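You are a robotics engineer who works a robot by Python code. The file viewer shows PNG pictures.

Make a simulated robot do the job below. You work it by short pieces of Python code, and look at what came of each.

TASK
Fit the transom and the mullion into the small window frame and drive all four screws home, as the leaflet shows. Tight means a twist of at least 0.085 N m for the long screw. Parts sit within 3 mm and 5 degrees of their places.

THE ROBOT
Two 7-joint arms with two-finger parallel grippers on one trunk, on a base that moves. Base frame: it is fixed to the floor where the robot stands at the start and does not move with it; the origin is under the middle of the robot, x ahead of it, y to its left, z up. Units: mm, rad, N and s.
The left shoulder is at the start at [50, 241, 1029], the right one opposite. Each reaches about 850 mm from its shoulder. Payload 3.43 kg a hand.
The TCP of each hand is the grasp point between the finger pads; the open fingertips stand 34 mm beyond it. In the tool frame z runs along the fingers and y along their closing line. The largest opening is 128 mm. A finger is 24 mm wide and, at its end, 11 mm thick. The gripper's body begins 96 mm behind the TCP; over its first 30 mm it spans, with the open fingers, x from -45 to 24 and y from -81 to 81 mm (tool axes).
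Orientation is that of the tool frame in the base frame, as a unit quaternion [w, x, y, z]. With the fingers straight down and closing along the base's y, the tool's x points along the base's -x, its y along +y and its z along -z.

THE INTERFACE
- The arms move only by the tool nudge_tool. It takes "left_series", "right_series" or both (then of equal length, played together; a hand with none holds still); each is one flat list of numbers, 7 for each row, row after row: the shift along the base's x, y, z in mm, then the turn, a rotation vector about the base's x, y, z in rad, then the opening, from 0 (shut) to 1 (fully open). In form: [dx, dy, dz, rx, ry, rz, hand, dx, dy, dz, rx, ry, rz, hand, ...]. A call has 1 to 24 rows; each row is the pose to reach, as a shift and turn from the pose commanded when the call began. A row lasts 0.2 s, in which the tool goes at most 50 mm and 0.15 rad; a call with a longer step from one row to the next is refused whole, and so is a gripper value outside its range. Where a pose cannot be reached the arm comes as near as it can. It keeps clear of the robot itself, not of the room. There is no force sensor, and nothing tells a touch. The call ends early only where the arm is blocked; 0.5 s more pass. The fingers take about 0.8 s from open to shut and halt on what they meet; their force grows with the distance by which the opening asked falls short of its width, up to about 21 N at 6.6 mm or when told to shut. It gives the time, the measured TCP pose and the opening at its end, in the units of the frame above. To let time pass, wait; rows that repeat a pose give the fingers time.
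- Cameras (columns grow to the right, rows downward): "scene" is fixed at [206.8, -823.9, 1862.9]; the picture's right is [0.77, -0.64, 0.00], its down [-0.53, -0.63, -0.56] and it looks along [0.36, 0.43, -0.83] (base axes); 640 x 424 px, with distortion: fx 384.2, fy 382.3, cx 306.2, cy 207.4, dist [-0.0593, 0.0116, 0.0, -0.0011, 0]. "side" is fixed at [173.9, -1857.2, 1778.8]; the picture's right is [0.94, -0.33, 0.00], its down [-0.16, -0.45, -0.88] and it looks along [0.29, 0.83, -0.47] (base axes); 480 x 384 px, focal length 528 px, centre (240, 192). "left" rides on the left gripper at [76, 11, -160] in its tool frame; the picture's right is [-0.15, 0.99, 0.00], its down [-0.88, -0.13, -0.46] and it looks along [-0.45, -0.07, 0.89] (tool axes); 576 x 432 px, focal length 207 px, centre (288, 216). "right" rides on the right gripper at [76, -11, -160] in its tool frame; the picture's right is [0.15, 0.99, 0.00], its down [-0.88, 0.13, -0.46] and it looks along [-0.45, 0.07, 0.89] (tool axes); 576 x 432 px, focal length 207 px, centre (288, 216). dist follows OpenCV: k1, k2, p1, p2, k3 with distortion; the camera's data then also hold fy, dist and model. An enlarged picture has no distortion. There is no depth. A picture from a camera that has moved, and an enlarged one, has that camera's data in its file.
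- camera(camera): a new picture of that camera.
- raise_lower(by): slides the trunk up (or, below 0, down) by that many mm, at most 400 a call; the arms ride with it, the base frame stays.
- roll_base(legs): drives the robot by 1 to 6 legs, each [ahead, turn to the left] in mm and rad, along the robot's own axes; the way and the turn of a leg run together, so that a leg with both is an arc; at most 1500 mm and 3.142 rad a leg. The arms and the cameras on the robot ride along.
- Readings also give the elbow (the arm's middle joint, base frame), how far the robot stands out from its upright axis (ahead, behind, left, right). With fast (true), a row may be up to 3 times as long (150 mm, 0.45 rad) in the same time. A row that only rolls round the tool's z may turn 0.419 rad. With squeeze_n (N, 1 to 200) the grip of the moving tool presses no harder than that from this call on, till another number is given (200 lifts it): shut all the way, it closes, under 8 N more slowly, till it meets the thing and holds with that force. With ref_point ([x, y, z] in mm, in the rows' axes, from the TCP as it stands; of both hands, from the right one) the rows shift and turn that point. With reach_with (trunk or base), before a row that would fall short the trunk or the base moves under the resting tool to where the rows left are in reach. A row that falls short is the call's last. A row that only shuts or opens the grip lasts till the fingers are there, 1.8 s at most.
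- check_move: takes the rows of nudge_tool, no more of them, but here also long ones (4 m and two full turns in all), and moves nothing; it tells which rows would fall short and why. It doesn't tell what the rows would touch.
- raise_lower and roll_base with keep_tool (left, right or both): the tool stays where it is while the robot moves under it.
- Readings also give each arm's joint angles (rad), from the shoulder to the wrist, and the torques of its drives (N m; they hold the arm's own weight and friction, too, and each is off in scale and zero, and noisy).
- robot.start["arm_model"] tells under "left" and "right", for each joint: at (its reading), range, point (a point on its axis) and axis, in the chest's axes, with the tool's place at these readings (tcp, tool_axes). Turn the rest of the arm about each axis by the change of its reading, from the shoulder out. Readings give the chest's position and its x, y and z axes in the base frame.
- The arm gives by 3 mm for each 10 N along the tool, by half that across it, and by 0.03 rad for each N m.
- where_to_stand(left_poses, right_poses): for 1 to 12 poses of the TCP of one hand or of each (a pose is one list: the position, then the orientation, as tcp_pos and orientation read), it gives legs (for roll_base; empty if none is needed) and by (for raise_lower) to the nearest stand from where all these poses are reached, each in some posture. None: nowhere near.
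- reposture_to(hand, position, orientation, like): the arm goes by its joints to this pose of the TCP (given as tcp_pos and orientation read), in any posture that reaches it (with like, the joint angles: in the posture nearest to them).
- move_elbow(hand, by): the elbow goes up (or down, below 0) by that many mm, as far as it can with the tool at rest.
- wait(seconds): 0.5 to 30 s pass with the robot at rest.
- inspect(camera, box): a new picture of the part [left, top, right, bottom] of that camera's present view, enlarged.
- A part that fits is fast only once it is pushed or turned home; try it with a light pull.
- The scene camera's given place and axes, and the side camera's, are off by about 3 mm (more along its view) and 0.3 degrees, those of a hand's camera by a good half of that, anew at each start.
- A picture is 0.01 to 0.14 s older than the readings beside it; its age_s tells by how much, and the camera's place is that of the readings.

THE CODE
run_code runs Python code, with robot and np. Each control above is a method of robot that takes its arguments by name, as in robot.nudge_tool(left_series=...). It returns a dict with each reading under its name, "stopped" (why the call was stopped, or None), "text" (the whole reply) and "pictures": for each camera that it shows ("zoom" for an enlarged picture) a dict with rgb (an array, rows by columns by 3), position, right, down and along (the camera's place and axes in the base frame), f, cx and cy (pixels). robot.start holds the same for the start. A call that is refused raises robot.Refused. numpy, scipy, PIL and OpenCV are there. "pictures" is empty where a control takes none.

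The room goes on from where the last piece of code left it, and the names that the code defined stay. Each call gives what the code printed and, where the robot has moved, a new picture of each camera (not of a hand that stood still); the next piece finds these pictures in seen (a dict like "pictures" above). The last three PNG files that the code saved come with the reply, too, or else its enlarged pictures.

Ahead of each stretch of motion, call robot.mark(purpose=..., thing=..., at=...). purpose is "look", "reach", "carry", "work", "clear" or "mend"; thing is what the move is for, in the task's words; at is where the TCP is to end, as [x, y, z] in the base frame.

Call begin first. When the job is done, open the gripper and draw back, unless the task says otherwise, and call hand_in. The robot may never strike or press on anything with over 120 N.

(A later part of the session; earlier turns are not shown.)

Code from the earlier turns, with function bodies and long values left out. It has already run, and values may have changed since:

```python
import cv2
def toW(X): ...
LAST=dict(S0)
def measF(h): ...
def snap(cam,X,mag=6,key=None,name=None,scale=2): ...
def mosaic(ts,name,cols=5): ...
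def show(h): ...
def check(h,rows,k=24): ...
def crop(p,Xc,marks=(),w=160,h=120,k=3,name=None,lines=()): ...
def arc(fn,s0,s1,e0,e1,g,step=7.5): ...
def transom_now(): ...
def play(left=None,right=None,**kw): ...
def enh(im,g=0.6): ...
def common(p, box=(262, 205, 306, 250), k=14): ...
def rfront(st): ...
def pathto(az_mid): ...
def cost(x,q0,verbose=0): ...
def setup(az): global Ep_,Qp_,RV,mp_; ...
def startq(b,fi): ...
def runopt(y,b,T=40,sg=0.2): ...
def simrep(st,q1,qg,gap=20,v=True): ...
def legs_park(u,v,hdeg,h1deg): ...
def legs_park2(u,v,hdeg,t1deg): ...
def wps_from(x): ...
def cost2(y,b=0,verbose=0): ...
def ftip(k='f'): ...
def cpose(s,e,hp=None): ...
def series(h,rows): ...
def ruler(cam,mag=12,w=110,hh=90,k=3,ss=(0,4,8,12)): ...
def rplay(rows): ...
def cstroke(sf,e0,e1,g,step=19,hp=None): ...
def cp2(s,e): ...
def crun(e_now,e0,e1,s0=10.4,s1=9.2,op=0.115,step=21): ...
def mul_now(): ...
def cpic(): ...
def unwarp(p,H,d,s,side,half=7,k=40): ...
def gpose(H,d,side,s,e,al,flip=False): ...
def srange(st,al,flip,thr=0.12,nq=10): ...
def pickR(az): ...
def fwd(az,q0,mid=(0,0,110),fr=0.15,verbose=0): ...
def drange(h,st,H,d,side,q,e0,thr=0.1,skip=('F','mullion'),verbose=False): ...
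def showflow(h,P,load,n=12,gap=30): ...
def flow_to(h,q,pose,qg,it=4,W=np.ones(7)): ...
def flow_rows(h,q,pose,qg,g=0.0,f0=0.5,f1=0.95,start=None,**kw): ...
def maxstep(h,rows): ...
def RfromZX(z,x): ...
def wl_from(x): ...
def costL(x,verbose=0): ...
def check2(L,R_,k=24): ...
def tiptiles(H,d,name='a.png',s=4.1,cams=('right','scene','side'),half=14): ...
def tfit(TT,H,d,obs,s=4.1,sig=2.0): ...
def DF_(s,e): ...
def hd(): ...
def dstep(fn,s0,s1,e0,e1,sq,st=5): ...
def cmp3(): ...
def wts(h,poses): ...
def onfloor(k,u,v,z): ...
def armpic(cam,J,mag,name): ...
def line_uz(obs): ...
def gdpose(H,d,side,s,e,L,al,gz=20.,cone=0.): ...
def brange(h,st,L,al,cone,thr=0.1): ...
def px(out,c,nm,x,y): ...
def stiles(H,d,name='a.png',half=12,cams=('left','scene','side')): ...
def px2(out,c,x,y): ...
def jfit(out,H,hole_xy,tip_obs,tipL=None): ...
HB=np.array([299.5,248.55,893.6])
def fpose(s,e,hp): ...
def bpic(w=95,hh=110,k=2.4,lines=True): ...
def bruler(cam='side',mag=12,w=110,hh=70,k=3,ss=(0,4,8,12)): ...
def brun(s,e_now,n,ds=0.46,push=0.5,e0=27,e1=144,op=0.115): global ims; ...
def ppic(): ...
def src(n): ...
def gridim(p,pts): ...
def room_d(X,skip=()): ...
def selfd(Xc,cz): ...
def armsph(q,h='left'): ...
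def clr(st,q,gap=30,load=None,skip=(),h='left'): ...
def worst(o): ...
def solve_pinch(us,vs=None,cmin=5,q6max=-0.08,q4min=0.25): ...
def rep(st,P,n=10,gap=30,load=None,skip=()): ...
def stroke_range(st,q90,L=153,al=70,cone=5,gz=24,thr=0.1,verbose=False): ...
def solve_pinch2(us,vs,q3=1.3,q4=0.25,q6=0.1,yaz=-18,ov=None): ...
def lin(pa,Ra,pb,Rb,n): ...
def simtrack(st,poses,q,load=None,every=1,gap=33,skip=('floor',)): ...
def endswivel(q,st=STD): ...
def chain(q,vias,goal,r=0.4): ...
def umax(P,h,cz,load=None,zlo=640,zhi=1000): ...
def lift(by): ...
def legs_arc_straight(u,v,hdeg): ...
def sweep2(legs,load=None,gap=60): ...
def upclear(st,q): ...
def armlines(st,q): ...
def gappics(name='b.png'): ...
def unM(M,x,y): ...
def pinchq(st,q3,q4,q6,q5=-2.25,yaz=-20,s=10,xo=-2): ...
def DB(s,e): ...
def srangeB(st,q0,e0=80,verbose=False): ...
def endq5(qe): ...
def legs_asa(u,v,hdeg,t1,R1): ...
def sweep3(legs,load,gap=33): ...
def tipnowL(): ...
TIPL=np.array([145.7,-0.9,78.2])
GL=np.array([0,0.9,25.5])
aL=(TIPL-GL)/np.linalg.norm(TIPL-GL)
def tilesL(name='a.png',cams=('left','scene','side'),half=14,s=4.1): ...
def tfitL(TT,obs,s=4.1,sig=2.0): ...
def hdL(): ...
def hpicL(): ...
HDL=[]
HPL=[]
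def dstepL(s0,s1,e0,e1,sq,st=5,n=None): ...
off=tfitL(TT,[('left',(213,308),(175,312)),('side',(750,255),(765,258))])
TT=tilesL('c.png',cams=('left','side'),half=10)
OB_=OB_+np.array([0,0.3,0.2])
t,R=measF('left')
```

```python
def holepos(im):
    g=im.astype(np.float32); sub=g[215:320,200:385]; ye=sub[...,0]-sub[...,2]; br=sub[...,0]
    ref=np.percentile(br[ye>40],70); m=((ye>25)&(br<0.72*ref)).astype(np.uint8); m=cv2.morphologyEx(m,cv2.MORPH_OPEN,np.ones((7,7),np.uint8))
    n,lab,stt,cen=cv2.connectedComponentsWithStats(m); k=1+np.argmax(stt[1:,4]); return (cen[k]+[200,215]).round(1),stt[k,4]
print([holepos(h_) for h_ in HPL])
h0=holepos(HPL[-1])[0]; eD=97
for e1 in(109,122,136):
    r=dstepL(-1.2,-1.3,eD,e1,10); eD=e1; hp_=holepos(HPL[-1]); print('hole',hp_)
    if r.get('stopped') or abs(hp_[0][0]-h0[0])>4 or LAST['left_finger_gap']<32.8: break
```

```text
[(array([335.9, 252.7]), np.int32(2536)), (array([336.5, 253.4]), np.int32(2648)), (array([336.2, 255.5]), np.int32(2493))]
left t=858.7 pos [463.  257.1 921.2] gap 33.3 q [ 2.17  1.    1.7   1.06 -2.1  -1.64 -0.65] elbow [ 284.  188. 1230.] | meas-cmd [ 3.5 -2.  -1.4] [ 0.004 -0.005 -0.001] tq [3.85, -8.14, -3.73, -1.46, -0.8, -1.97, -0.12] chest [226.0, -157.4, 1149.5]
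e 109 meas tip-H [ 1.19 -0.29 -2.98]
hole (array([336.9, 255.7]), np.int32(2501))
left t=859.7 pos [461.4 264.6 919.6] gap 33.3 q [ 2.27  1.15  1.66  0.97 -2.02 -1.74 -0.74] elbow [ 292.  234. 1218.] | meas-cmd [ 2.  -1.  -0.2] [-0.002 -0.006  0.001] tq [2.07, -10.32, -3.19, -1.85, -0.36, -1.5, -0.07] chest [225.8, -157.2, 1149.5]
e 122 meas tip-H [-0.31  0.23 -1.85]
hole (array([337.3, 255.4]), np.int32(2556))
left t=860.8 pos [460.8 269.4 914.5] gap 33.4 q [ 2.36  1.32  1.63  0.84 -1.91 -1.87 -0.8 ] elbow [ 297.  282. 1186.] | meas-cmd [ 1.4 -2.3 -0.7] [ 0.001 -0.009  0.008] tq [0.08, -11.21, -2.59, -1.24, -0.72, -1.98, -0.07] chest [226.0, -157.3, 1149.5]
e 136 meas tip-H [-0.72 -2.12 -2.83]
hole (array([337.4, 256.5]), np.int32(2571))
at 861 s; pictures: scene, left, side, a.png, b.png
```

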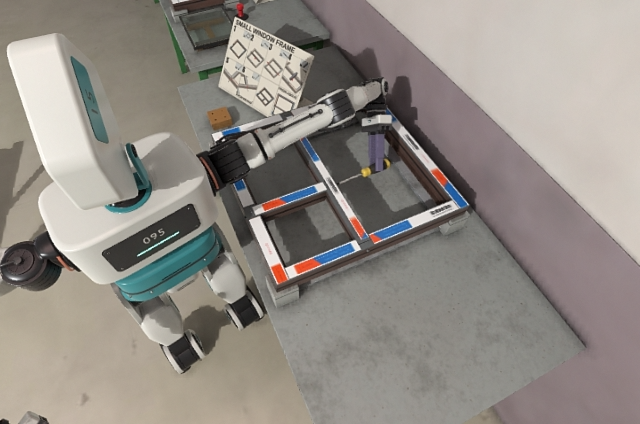

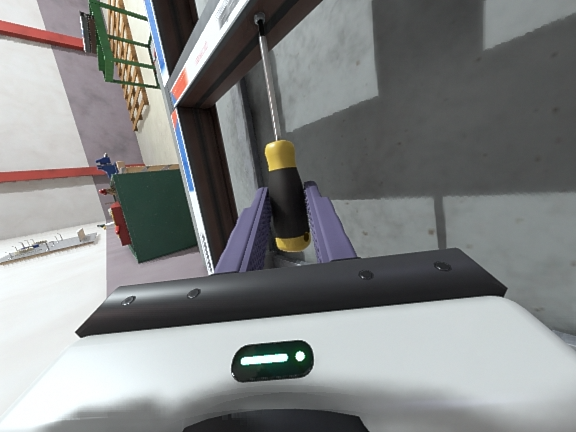

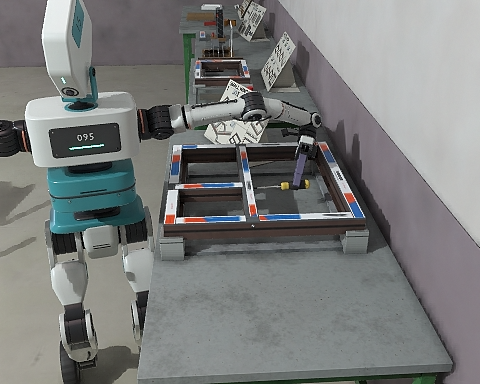

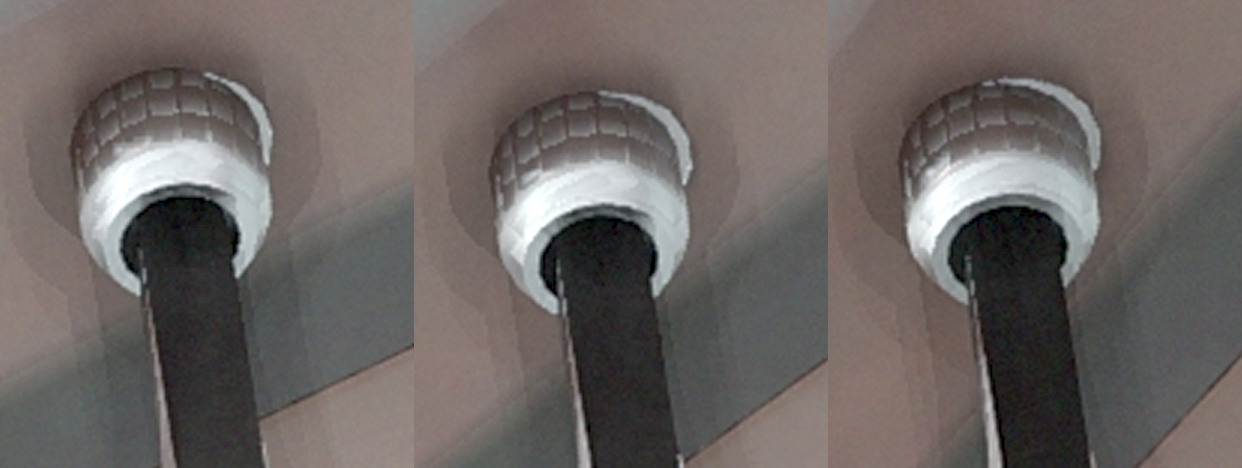

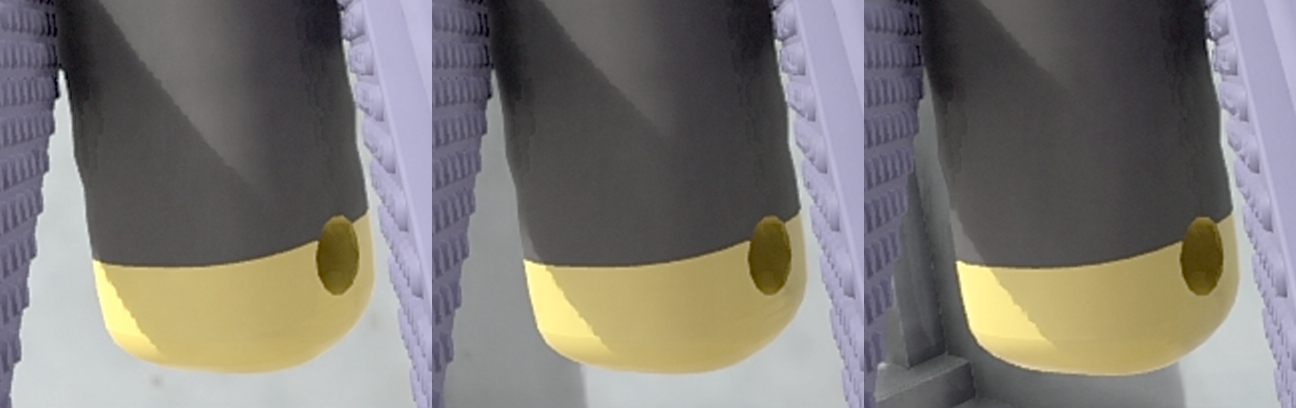

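```python
rows=[(*DB(3,135),0.0),(*DB(8,134),0.0)]+arc(DB,9,8,134,44,0.0,7.5)
tx=check('left',rows)
r=play(left=rows,squeeze_n=10); show('left'); TT=tilesL('c.png',cams=('left','side','scene'),half=11)
```

```text
check left every row is in reach
left t=864.3 pos [468.3 225.9 913.2] gap 33.3 q [ 1.47  0.66  1.8   0.71 -2.43 -1.73  0.08] elbow [ 239.   69. 1118.] | meas-cmd [-0.5 -1.  -0.6] [-0.005  0.002 -0.007] tq [10.7, 1.78, -4.55, 0.09, -0.61, -0.47, 0.0] chest [225.4, -157.3, 1149.7]
tip-H [ 6.47  1.51 -1.05] axis [-0.999  0.039 -0.028]
at 864 s; pictures: scene, left, side, c.png
```

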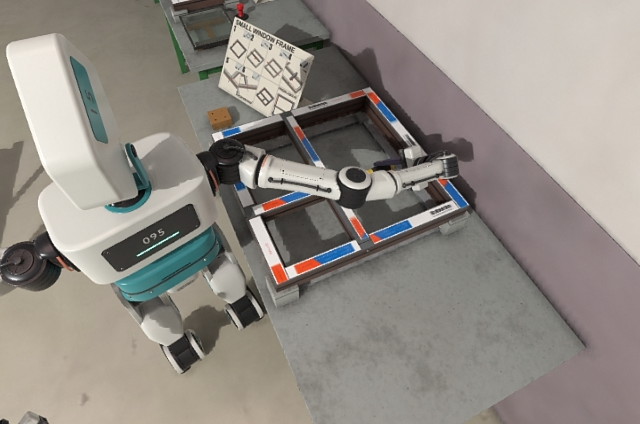

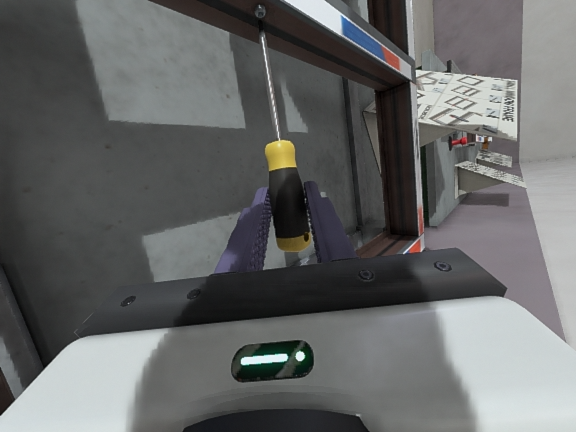

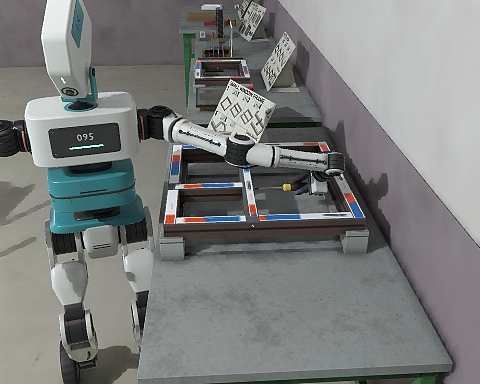

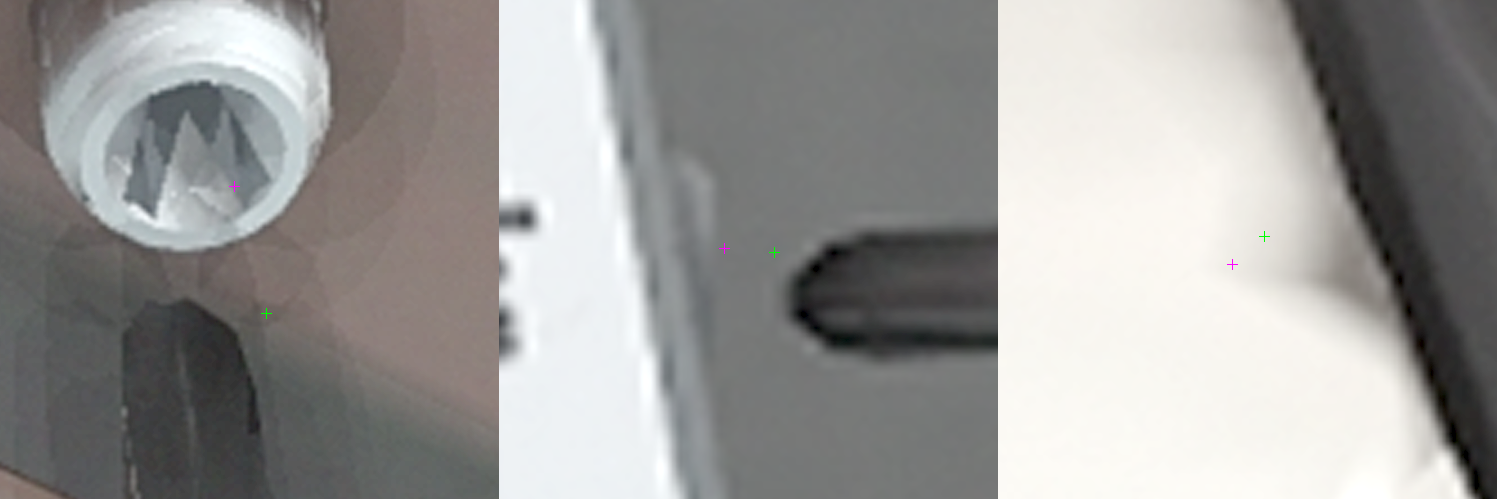

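```python
OB82=OB_.copy()
off=tfitL(TT,[('left',(196,156),(172,309)),('side',(714,250),(790,297))]); OB_=off.copy(); print(OB82,OB_)
r=dstepL(8,4.4,44,44,10,n=2); TT=tilesL('c.png',cams=('left','side'),half=10)
```

```text
corr [ 0.86 -1.85 -0.95] sd [0.15 0.21 0.18] res [-3.  2. -3. -5.] tip-H [ 7.33 -0.33 -2.01] true-cmd [ 0.49 -1.76 -1.3 ]
[ 1.153 -1.427  0.707] [ 0.485 -1.761 -1.301]
left t=865.0 pos [466.  226.1 916. ] gap 33.3 q [ 1.47  0.65  1.8   0.75 -2.43 -1.71  0.07] elbow [ 236.   67. 1118.] | meas-cmd [ 0.2 -1.1  0.2] [-0.005  0.    -0.008] tq [10.56, 1.13, -4.92, -0.39, -0.66, -0.48, 0.07] chest [223.4, -156.9, 1148.9]
e 44 meas tip-H [4.29 1.86 1.46]
tip-H [4.29 1.86 1.46] axis [-0.999  0.039 -0.03 ]
at 865 s; pictures: scene, side, a.png, b.png, c.png
```

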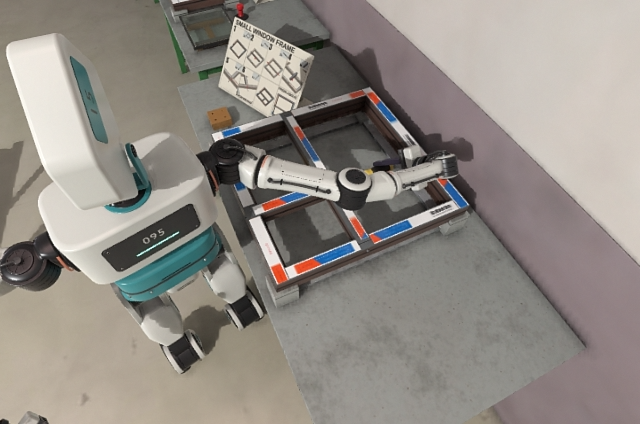

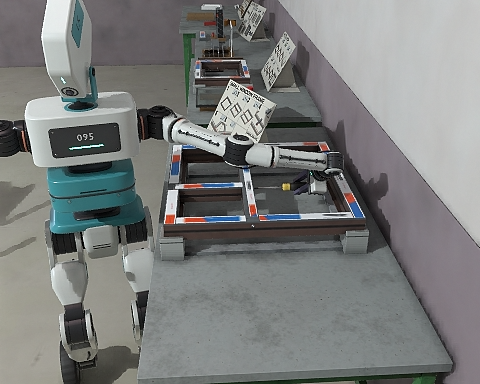

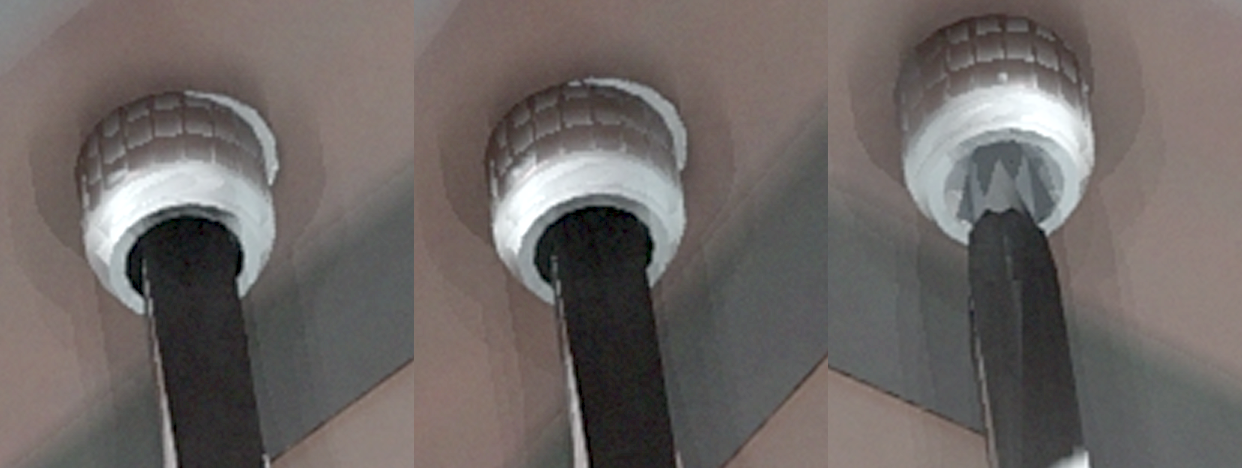

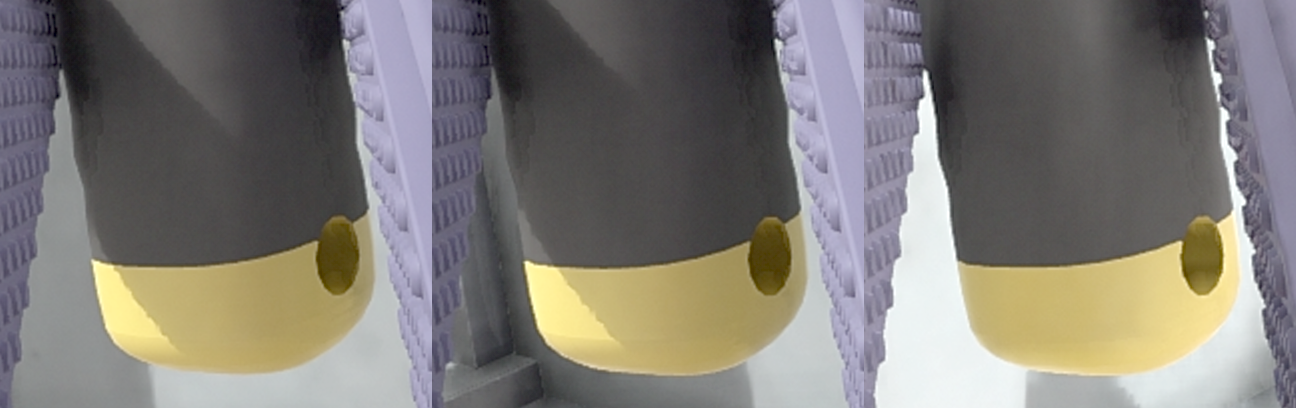

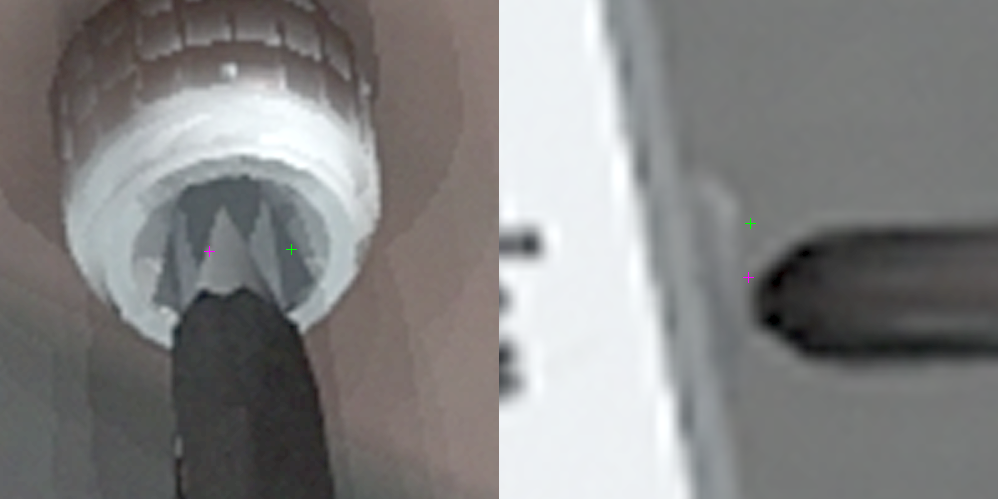

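```python
off=tfitL(TT,[('left',(231,256),(223,297)),('side',(738,278),(754,302))]); OB_=OB_+0.8*(off-OB_)*[0.5,1,1]; print(OB_)
r=play(left=[(*DB(2.0,44),0.0),(*DB(0.0,45),0.0),(*DB(-1.2,46),0.0)]+arc(DB,-1.3,-1.4,46,57,0.0,5),squeeze_n=10); show('left'); HDL.append(hdL()); HPL.append(hpicL())
t,R=measF('left'); print('meas tip-H',(t+R@TIPL-HB).round(2),holepos(HPL[-1]))
mosaic(HDL[-3:],'a.png',3); mosaic(HPL[-3:],'b.png',3)
```

```text
corr [ 0.35 -1.78 -2.34] sd [0.14 0.19 0.16] res [-4.  2. -3. -6.] tip-H [ 4.65  0.08 -0.87] true-cmd [ 0.73 -1.68 -2.17]
[ 0.584 -1.695 -1.999]
left t=866.7 pos [461.2 230.5 921.8] gap 33.3 q [ 1.63  0.64  1.8   0.94 -2.38 -1.6  -0.09] elbow [ 237.   62. 1154.] | meas-cmd [ 1.3 -2.   0.7] [ 0.006 -0.002 -0.006] tq [9.96, -0.53, -4.75, 0.47, -0.6, -1.41, -0.07] chest [225.6, -155.4, 1151.6]
meas tip-H [-0.57  0.83  2.45] (array([332.5, 246.8]), np.int32(1532))
at 867 s; pictures: scene, left, side, a.png, b.png
```

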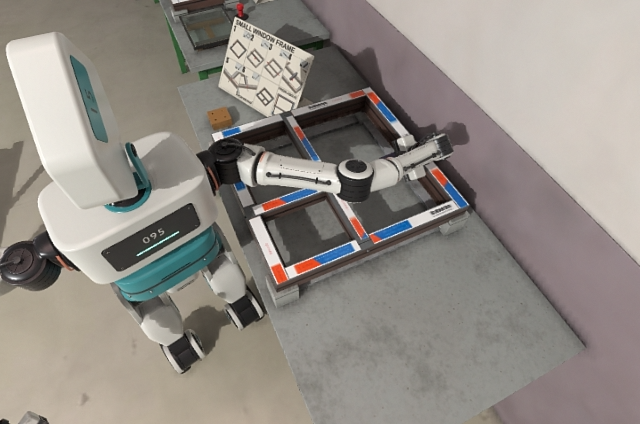

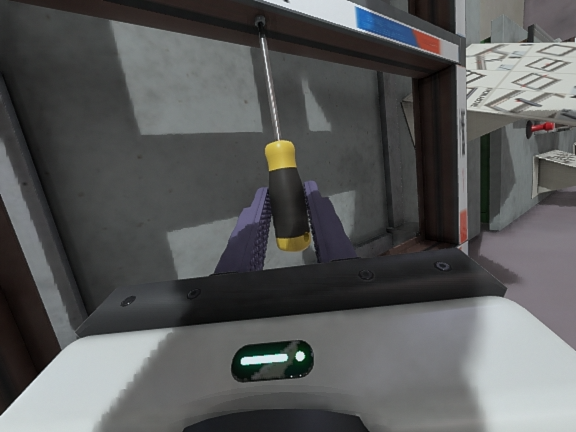

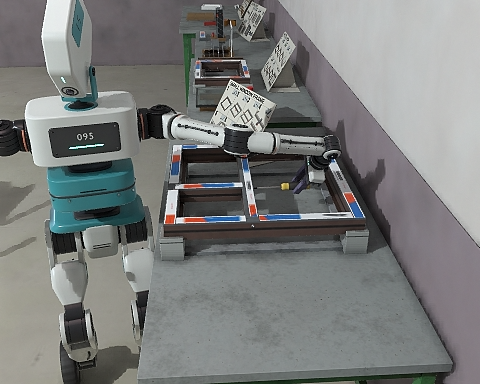

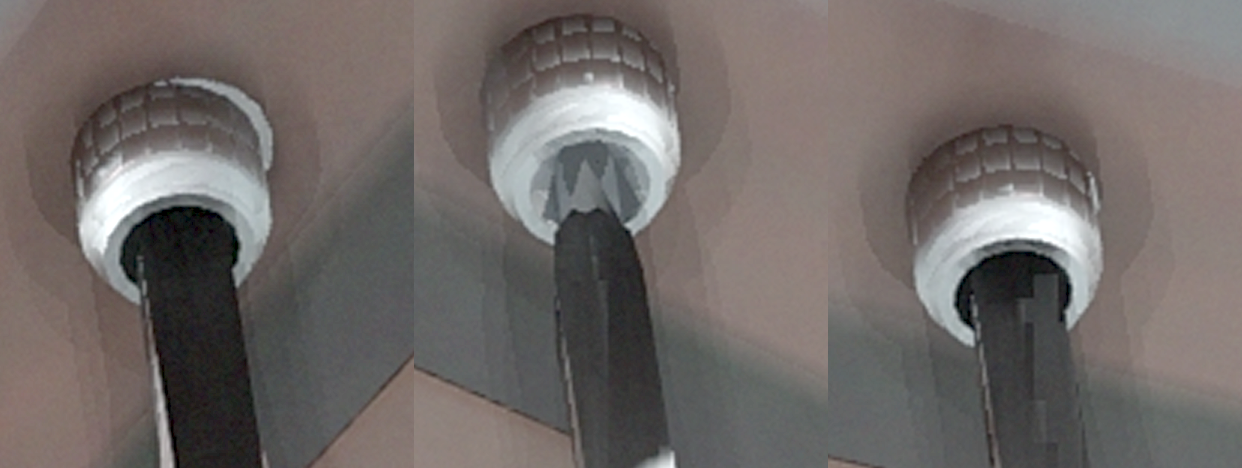

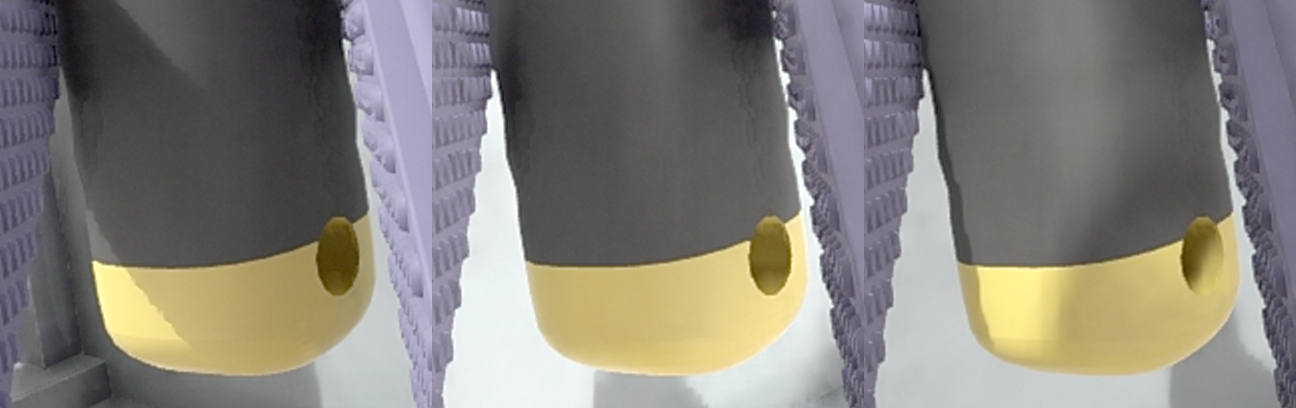

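```python
def holeshift(im):
    g=cv2.GaussianBlur(np.log(im.astype(np.float32)[...,0]+20),(0,0),1.2); gx=cv2.Sobel(g,cv2.CV_32F,1,0); gy=cv2.Sobel(g,cv2.CV_32F,0,1); best=(-1,)
    t=np.linspace(-0.3,np.pi+0.1,40)
    for cx in np.arange(270,346,1.0):
        for cy in np.arange(246,275,2.0):
            for w in(21,24,27,30):
                x=cx+w*np.cos(t); y=cy+39*np.sin(t); nx,ny=np.cos(t)/w,np.sin(t)/39; nn=np.hypot(nx,ny); xi,yi=x.round().astype(int),y.round().astype(int)
                sc=np.clip((gx[yi,xi]*nx+gy[yi,xi]*ny)/nn,0,0.5).mean()
                if sc>best[0]: best=(round(float(sc),2),cx,cy,w)
    return best
print([holeshift(h_) for h_ in HPL[-5:]])
eD=57
for e1 in(68,80,91,103):
    r=dstepL(-1.4,-1.4,eD,e1,10); eD=e1; hs=holeshift(HPL[-1]); print('hole',hs)
    if r.get('stopped') or hs[1]<333 or LAST['left_finger_gap']<32.9: break
```

```text
[(0.5, np.float64(336.0), np.float64(256.0), 21), (0.5, np.float64(336.0), np.float64(256.0), 21), (0.5, np.float64(336.0), np.float64(256.0), 21), (0.5, np.float64(337.0), np.float64(256.0), 21), (0.24, np.float64(337.0), np.float64(248.0), 21)]
left t=867.9 pos [461.8 236.  923.7] gap 33.3 q [ 1.75  0.68  1.78  1.03 -2.31 -1.56 -0.23] elbow [ 246.   75. 1184.] | meas-cmd [ 1.9 -1.7 -0.4] [-0.    -0.005 -0.005] tq [8.78, -2.2, -4.82, 0.0, -0.62, -1.07, -0.1] chest [225.5, -155.4, 1151.6]
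e 68 meas tip-H [0.13 0.71 0.89]
hole (0.3, np.float64(330.0), np.float64(246.0), 21)
at 868 s; pictures: scene, left, side, a.png, b.png
```

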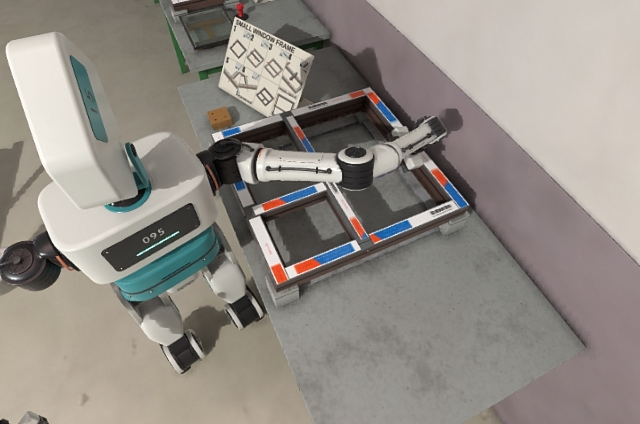

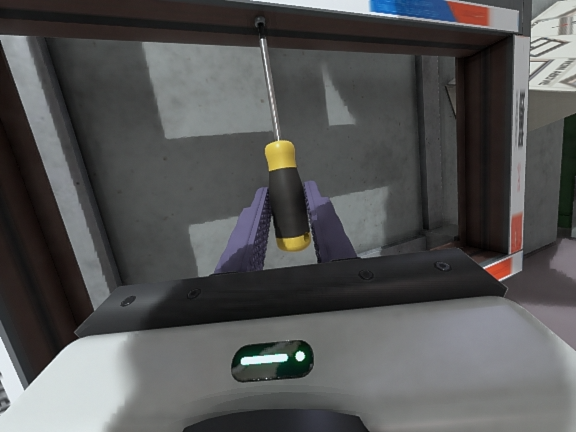

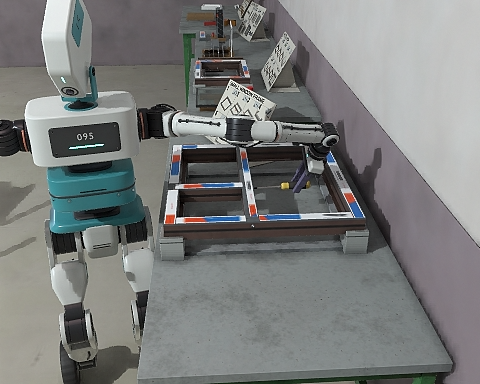

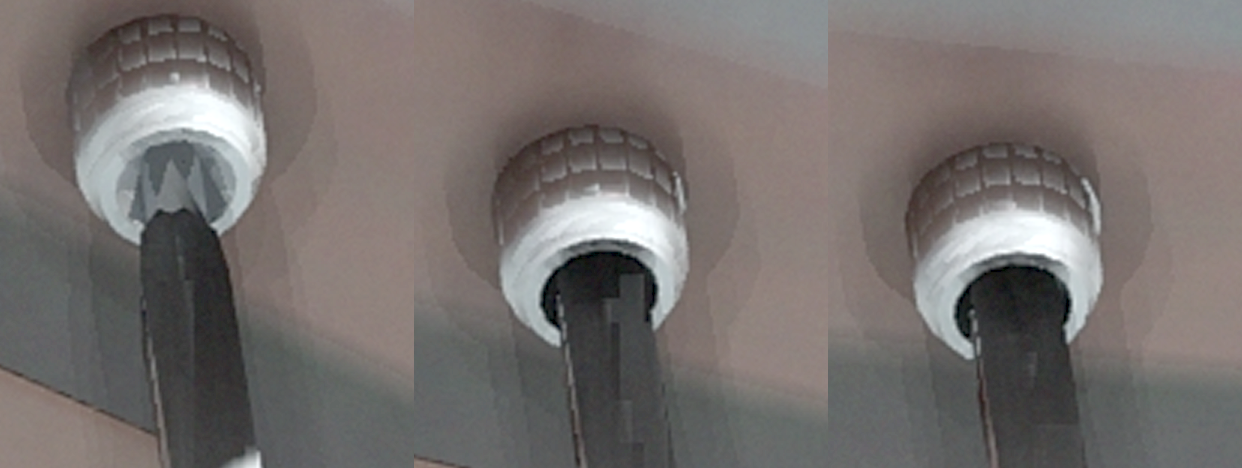

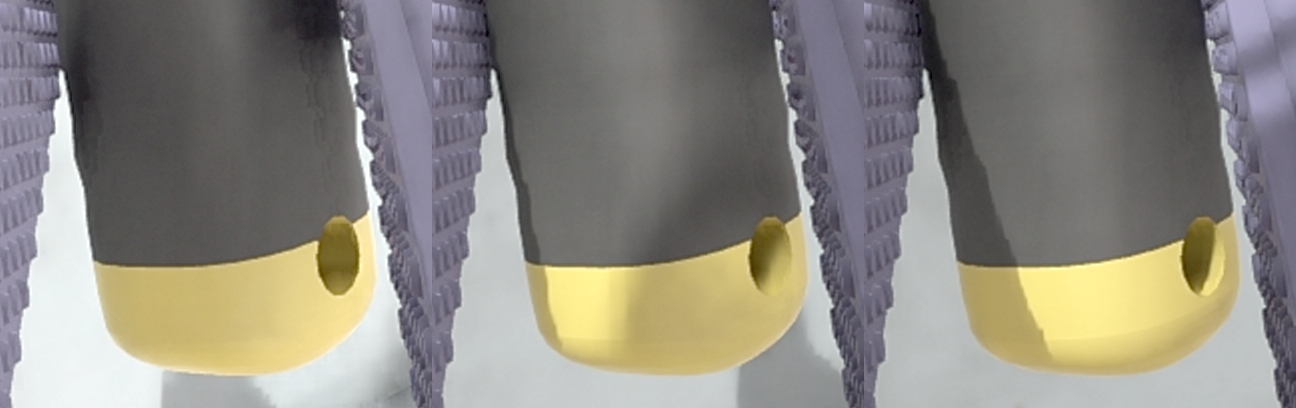

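```python
def holex(im):
    g=im.astype(np.float32); m=(g[...,0]-g[...,2])/(g[...,0]+10)>0.25; xs=np.arange(105,368)
    yt=np.array([190+np.argmax(m[190:300,x]) for x in xs],float); w=np.ones(len(xs))
    for i in range(8):
        c=np.polyfit(xs,yt,4,w=w); d=np.polyval(c,xs)-yt; w=1/(1+np.clip(d,0,None)**2)
    d=np.clip(d-2,0,None); return round(float((d*xs).sum()/d.sum()),1)
print([holex(h_) for h_ in HPL]); hx0=holex(HPL[-1])
for e1 in(80,91,103):
    r=dstepL(-1.5,-1.5,eD,e1,10); eD=e1; hx=holex(HPL[-1]); print('hole',hx)
    if r.get('stopped') or abs(hx-hx0)>3 or LAST['left_finger_gap']<32.9: break
```

```text
[338.2, 338.2, 339.7, 337.8, 340.7, 339.7, 337.8, 336.8, 336.7]
left t=868.9 pos [461.2 242.7 925.3] gap 33.3 q [ 1.92  0.75  1.77  1.09 -2.29 -1.53 -0.35] elbow [ 254.  102. 1213.] | meas-cmd [ 1.4 -1.1 -0.7] [ 0.001 -0.006 -0.005] tq [7.39, -4.59, -4.73, -0.64, -0.61, -1.19, -0.07] chest [223.5, -156.2, 1145.0]
e 80 meas tip-H [-0.49  1.41  0.36]
hole 336.8
left t=870.0 pos [461.7 247.4 925.8] gap 33.3 q [ 2.03  0.84  1.74  1.09 -2.23 -1.56 -0.47] elbow [ 267.  136. 1232.] | meas-cmd [ 1.9 -2.4 -0.9] [ 0.003  0.001 -0.006] tq [6.29, -6.83, -4.37, -2.0, -0.21, -0.84, -0.11] chest [223.5, -156.0, 1145.0]
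e 91 meas tip-H [-0.25  0.33  1.28]
hole 334.9
left t=871.1 pos [460.4 254.5 926.6] gap 33.3 q [ 2.18  0.94  1.71  1.08 -2.19 -1.59 -0.58] elbow [ 273.  171. 1240.] | meas-cmd [ 0.5 -1.7  0.5] [ 0.005 -0.004 -0.008] tq [5.03, -9.29, -3.67, -2.04, 0.06, -1.16, 0.11] chest [223.5, -156.1, 1144.6]
e 103 meas tip-H [-1.47  1.35  1.77]
hole 337.4
at 871 s; pictures: scene, left, side, a.png, b.png
```

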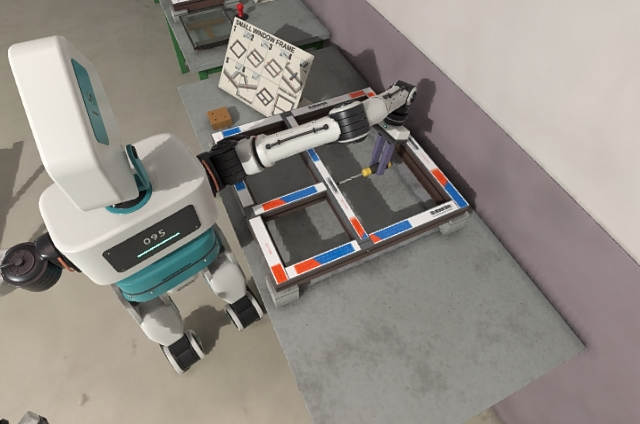

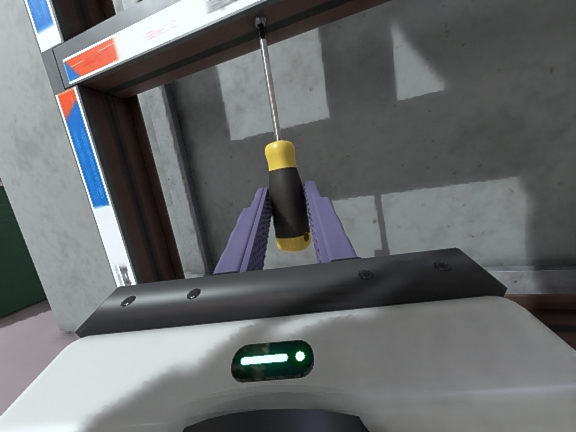

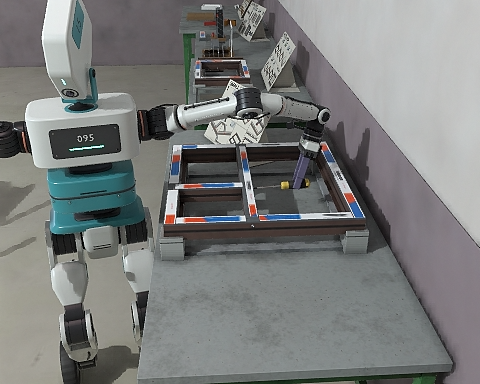

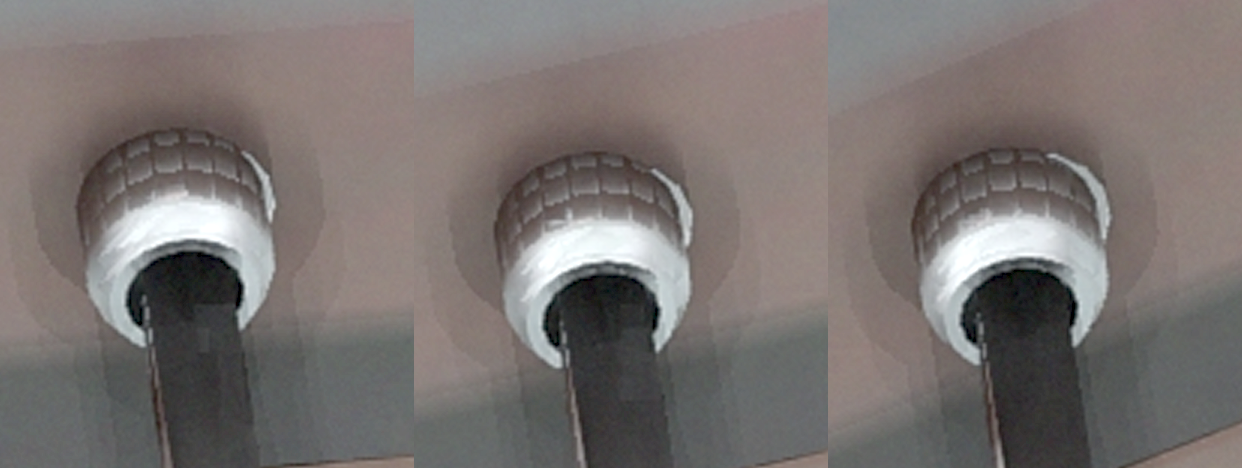

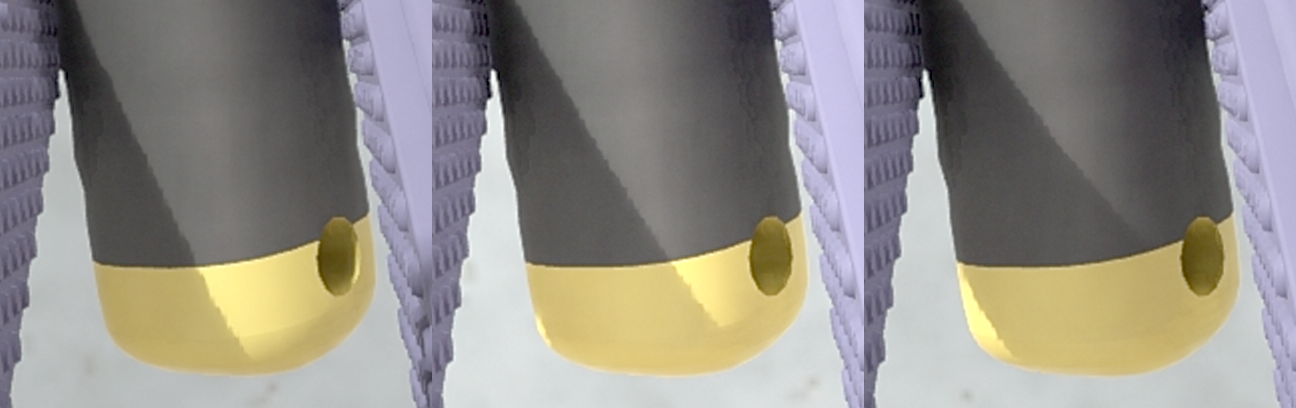

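```python
for e1 in(114,125,136):
    r=dstepL(-2.3,-2.4,eD,e1,10); eD=e1; hx=holex(HPL[-1]); print('hole',hx)
    if r.get('stopped') or abs(hx-hx0)>4 or LAST['left_finger_gap']<32.9: break
```

```text
left t=872.2 pos [461.  259.8 924.1] gap 33.3 q [ 2.28  1.05  1.67  1.03 -2.12 -1.66 -0.68] elbow [ 285.  209. 1232.] | meas-cmd [ 2.1 -2.2 -0.3] [ 0.004 -0.007 -0.006] tq [3.19, -10.07, -2.69, -1.7, -0.33, -1.64, 0.06] chest [223.8, -156.1, 1144.6]
e 114 meas tip-H [-0.81  0.62  0.57]
hole 337.2
left t=873.4 pos [460.6 265.6 922.1] gap 33.3 q [ 2.37  1.17  1.62  0.96 -2.04 -1.75 -0.75] elbow [ 293.  247. 1220.] | meas-cmd [ 1.7 -1.7  0.5] [ 0.005 -0.01  -0.006] tq [2.35, -11.32, -2.6, -2.24, -0.12, -1.84, 0.11] chest [223.6, -156.3, 1144.6]
e 125 meas tip-H [-1.13  1.1   0.8 ]
hole 340.0
left t=874.7 pos [460.6 270.5 917.1] gap 33.3 q [ 2.44  1.32  1.58  0.83 -1.95 -1.87 -0.79] elbow [ 292.  284. 1188.] | meas-cmd [ 1.7 -1.4 -0.8] [ 0.001 -0.008 -0.001] tq [0.15, -11.66, -1.62, -2.45, -0.3, -1.88, 0.15] chest [223.7, -156.2, 1144.6]
e 136 meas tip-H [-1.14  0.49 -0.11]
hole 339.9
at 875 s; pictures: scene, left, side, a.png, b.png
```

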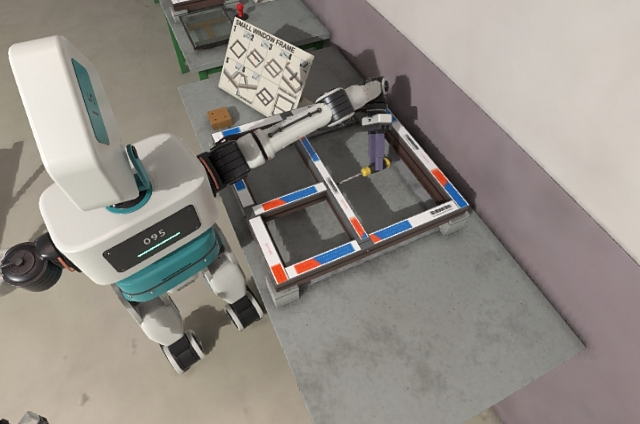

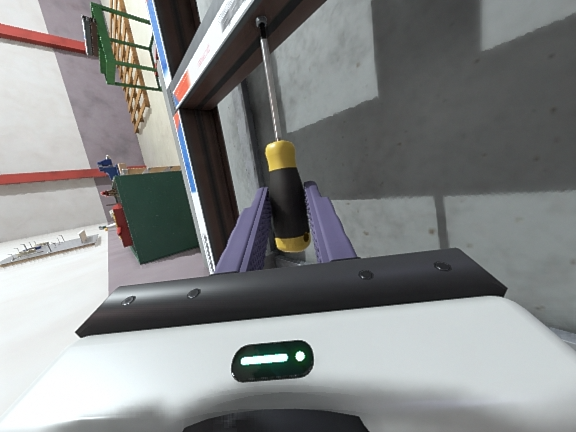

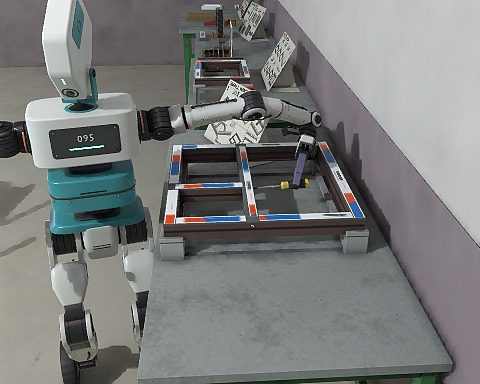

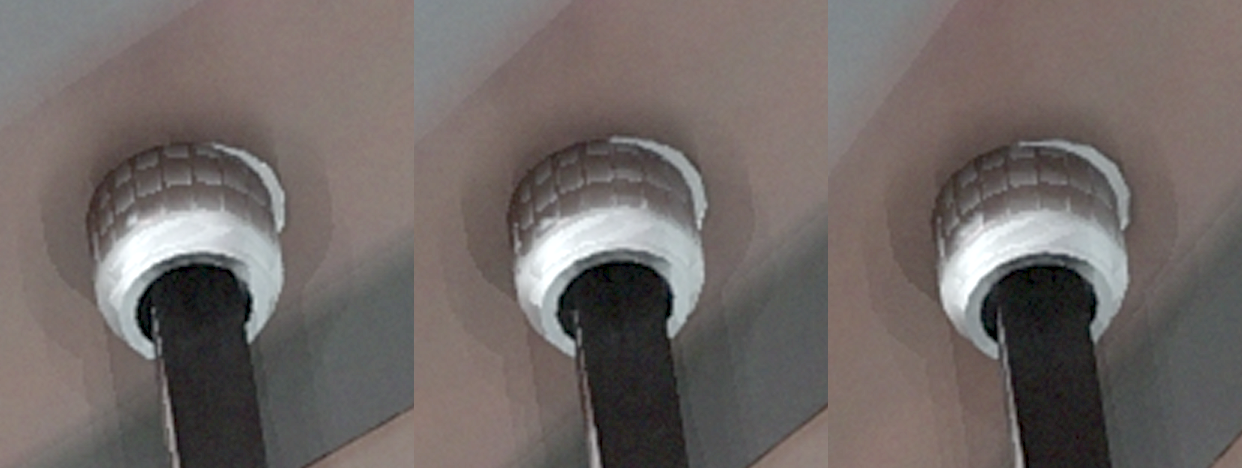

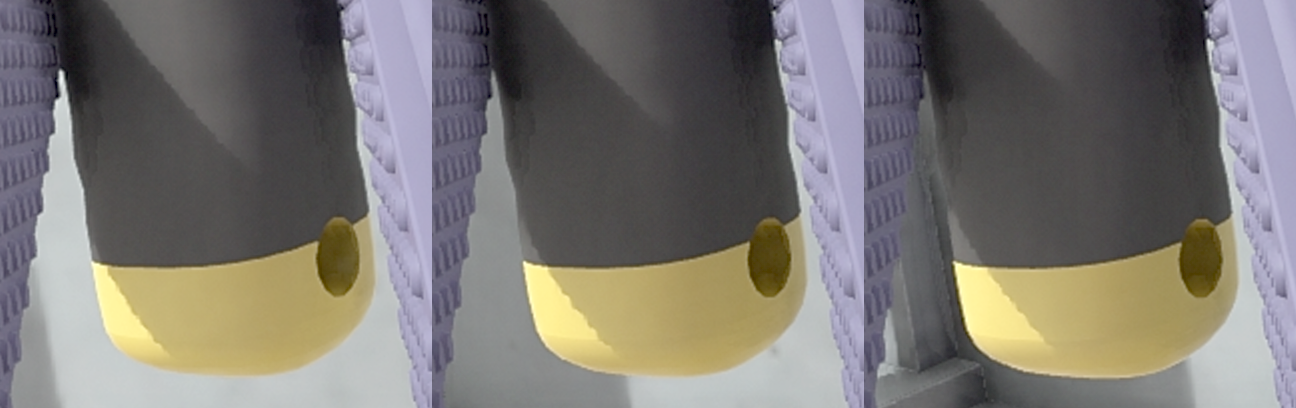

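```python
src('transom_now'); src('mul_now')
try: transom_now()
except Exception as e: print(e)
try: mul_now()
except Exception as e: print(e)
p=snap('left',toW([258,248,905.]),6,'jL'); 
ims=[]
for cam in('scene','side'):
    p=snap(cam,toW([259,248,909.]),10,'j_'+cam); ims.append(enh(crop(p,np.array([262,248,909.]),w=250,h=200,k=1.2)[0],0.8))
mosaic(ims,'a.png',2)
```

```text
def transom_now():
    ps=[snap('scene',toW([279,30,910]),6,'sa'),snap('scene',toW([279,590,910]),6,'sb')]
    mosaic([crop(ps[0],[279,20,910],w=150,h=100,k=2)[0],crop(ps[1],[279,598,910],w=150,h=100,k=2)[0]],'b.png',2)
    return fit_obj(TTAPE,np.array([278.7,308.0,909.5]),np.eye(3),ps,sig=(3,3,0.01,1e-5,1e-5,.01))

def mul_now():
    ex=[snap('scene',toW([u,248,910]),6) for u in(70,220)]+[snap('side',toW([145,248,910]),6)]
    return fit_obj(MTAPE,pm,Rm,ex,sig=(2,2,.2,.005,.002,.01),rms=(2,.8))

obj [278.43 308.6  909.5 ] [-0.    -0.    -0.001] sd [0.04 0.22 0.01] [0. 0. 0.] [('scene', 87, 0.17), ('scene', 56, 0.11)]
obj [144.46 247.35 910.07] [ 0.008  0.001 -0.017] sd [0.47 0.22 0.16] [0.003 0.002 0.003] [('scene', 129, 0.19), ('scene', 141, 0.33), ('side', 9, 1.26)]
at 875 s; pictures: b.png, a.png
```

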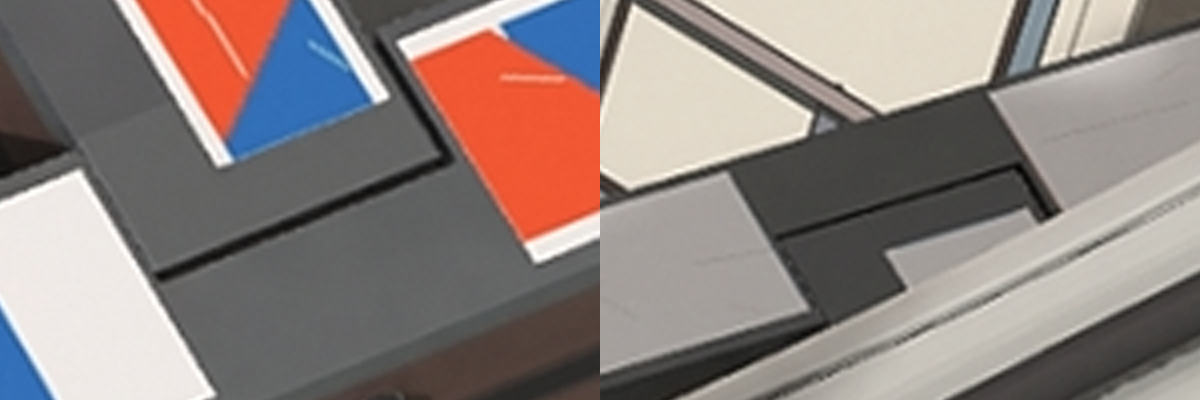

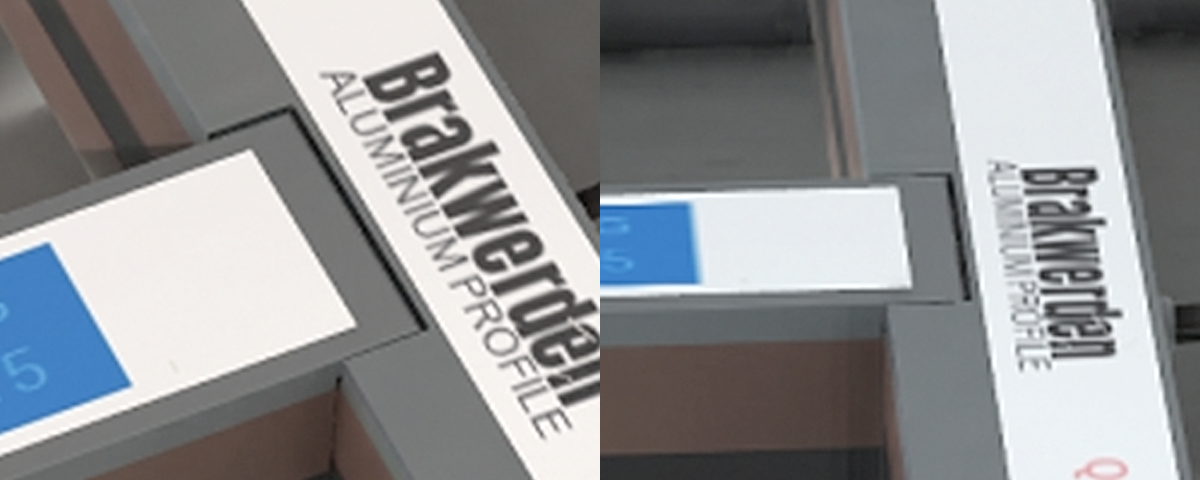

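```python
rows=[(*DB(2.5,135),0.0),(*DB(8,134),0.0)]+arc(DB,9,6.5,134,44,0.0,7.5)
r=play(left=rows,squeeze_n=10); show('left'); TT=tilesL('c.png',cams=('left','side'),half=10)
```

```text
left t=878.2 pos [467.1 225.9 916. ] gap 33.3 q [ 1.48  0.66  1.81  0.73 -2.45 -1.71  0.08] elbow [ 243.   70. 1124.] | meas-cmd [-0.7 -1.3 -0.5] [-0.007 -0.001 -0.006] tq [10.83, 0.62, -4.98, -0.36, -0.6, -0.37, 0.01] chest [224.4, -156.0, 1148.4]
tip-H [5.37 1.26 1.18] axis [-0.999  0.037 -0.032]
at 878 s; pictures: scene, left, side, c.png
```

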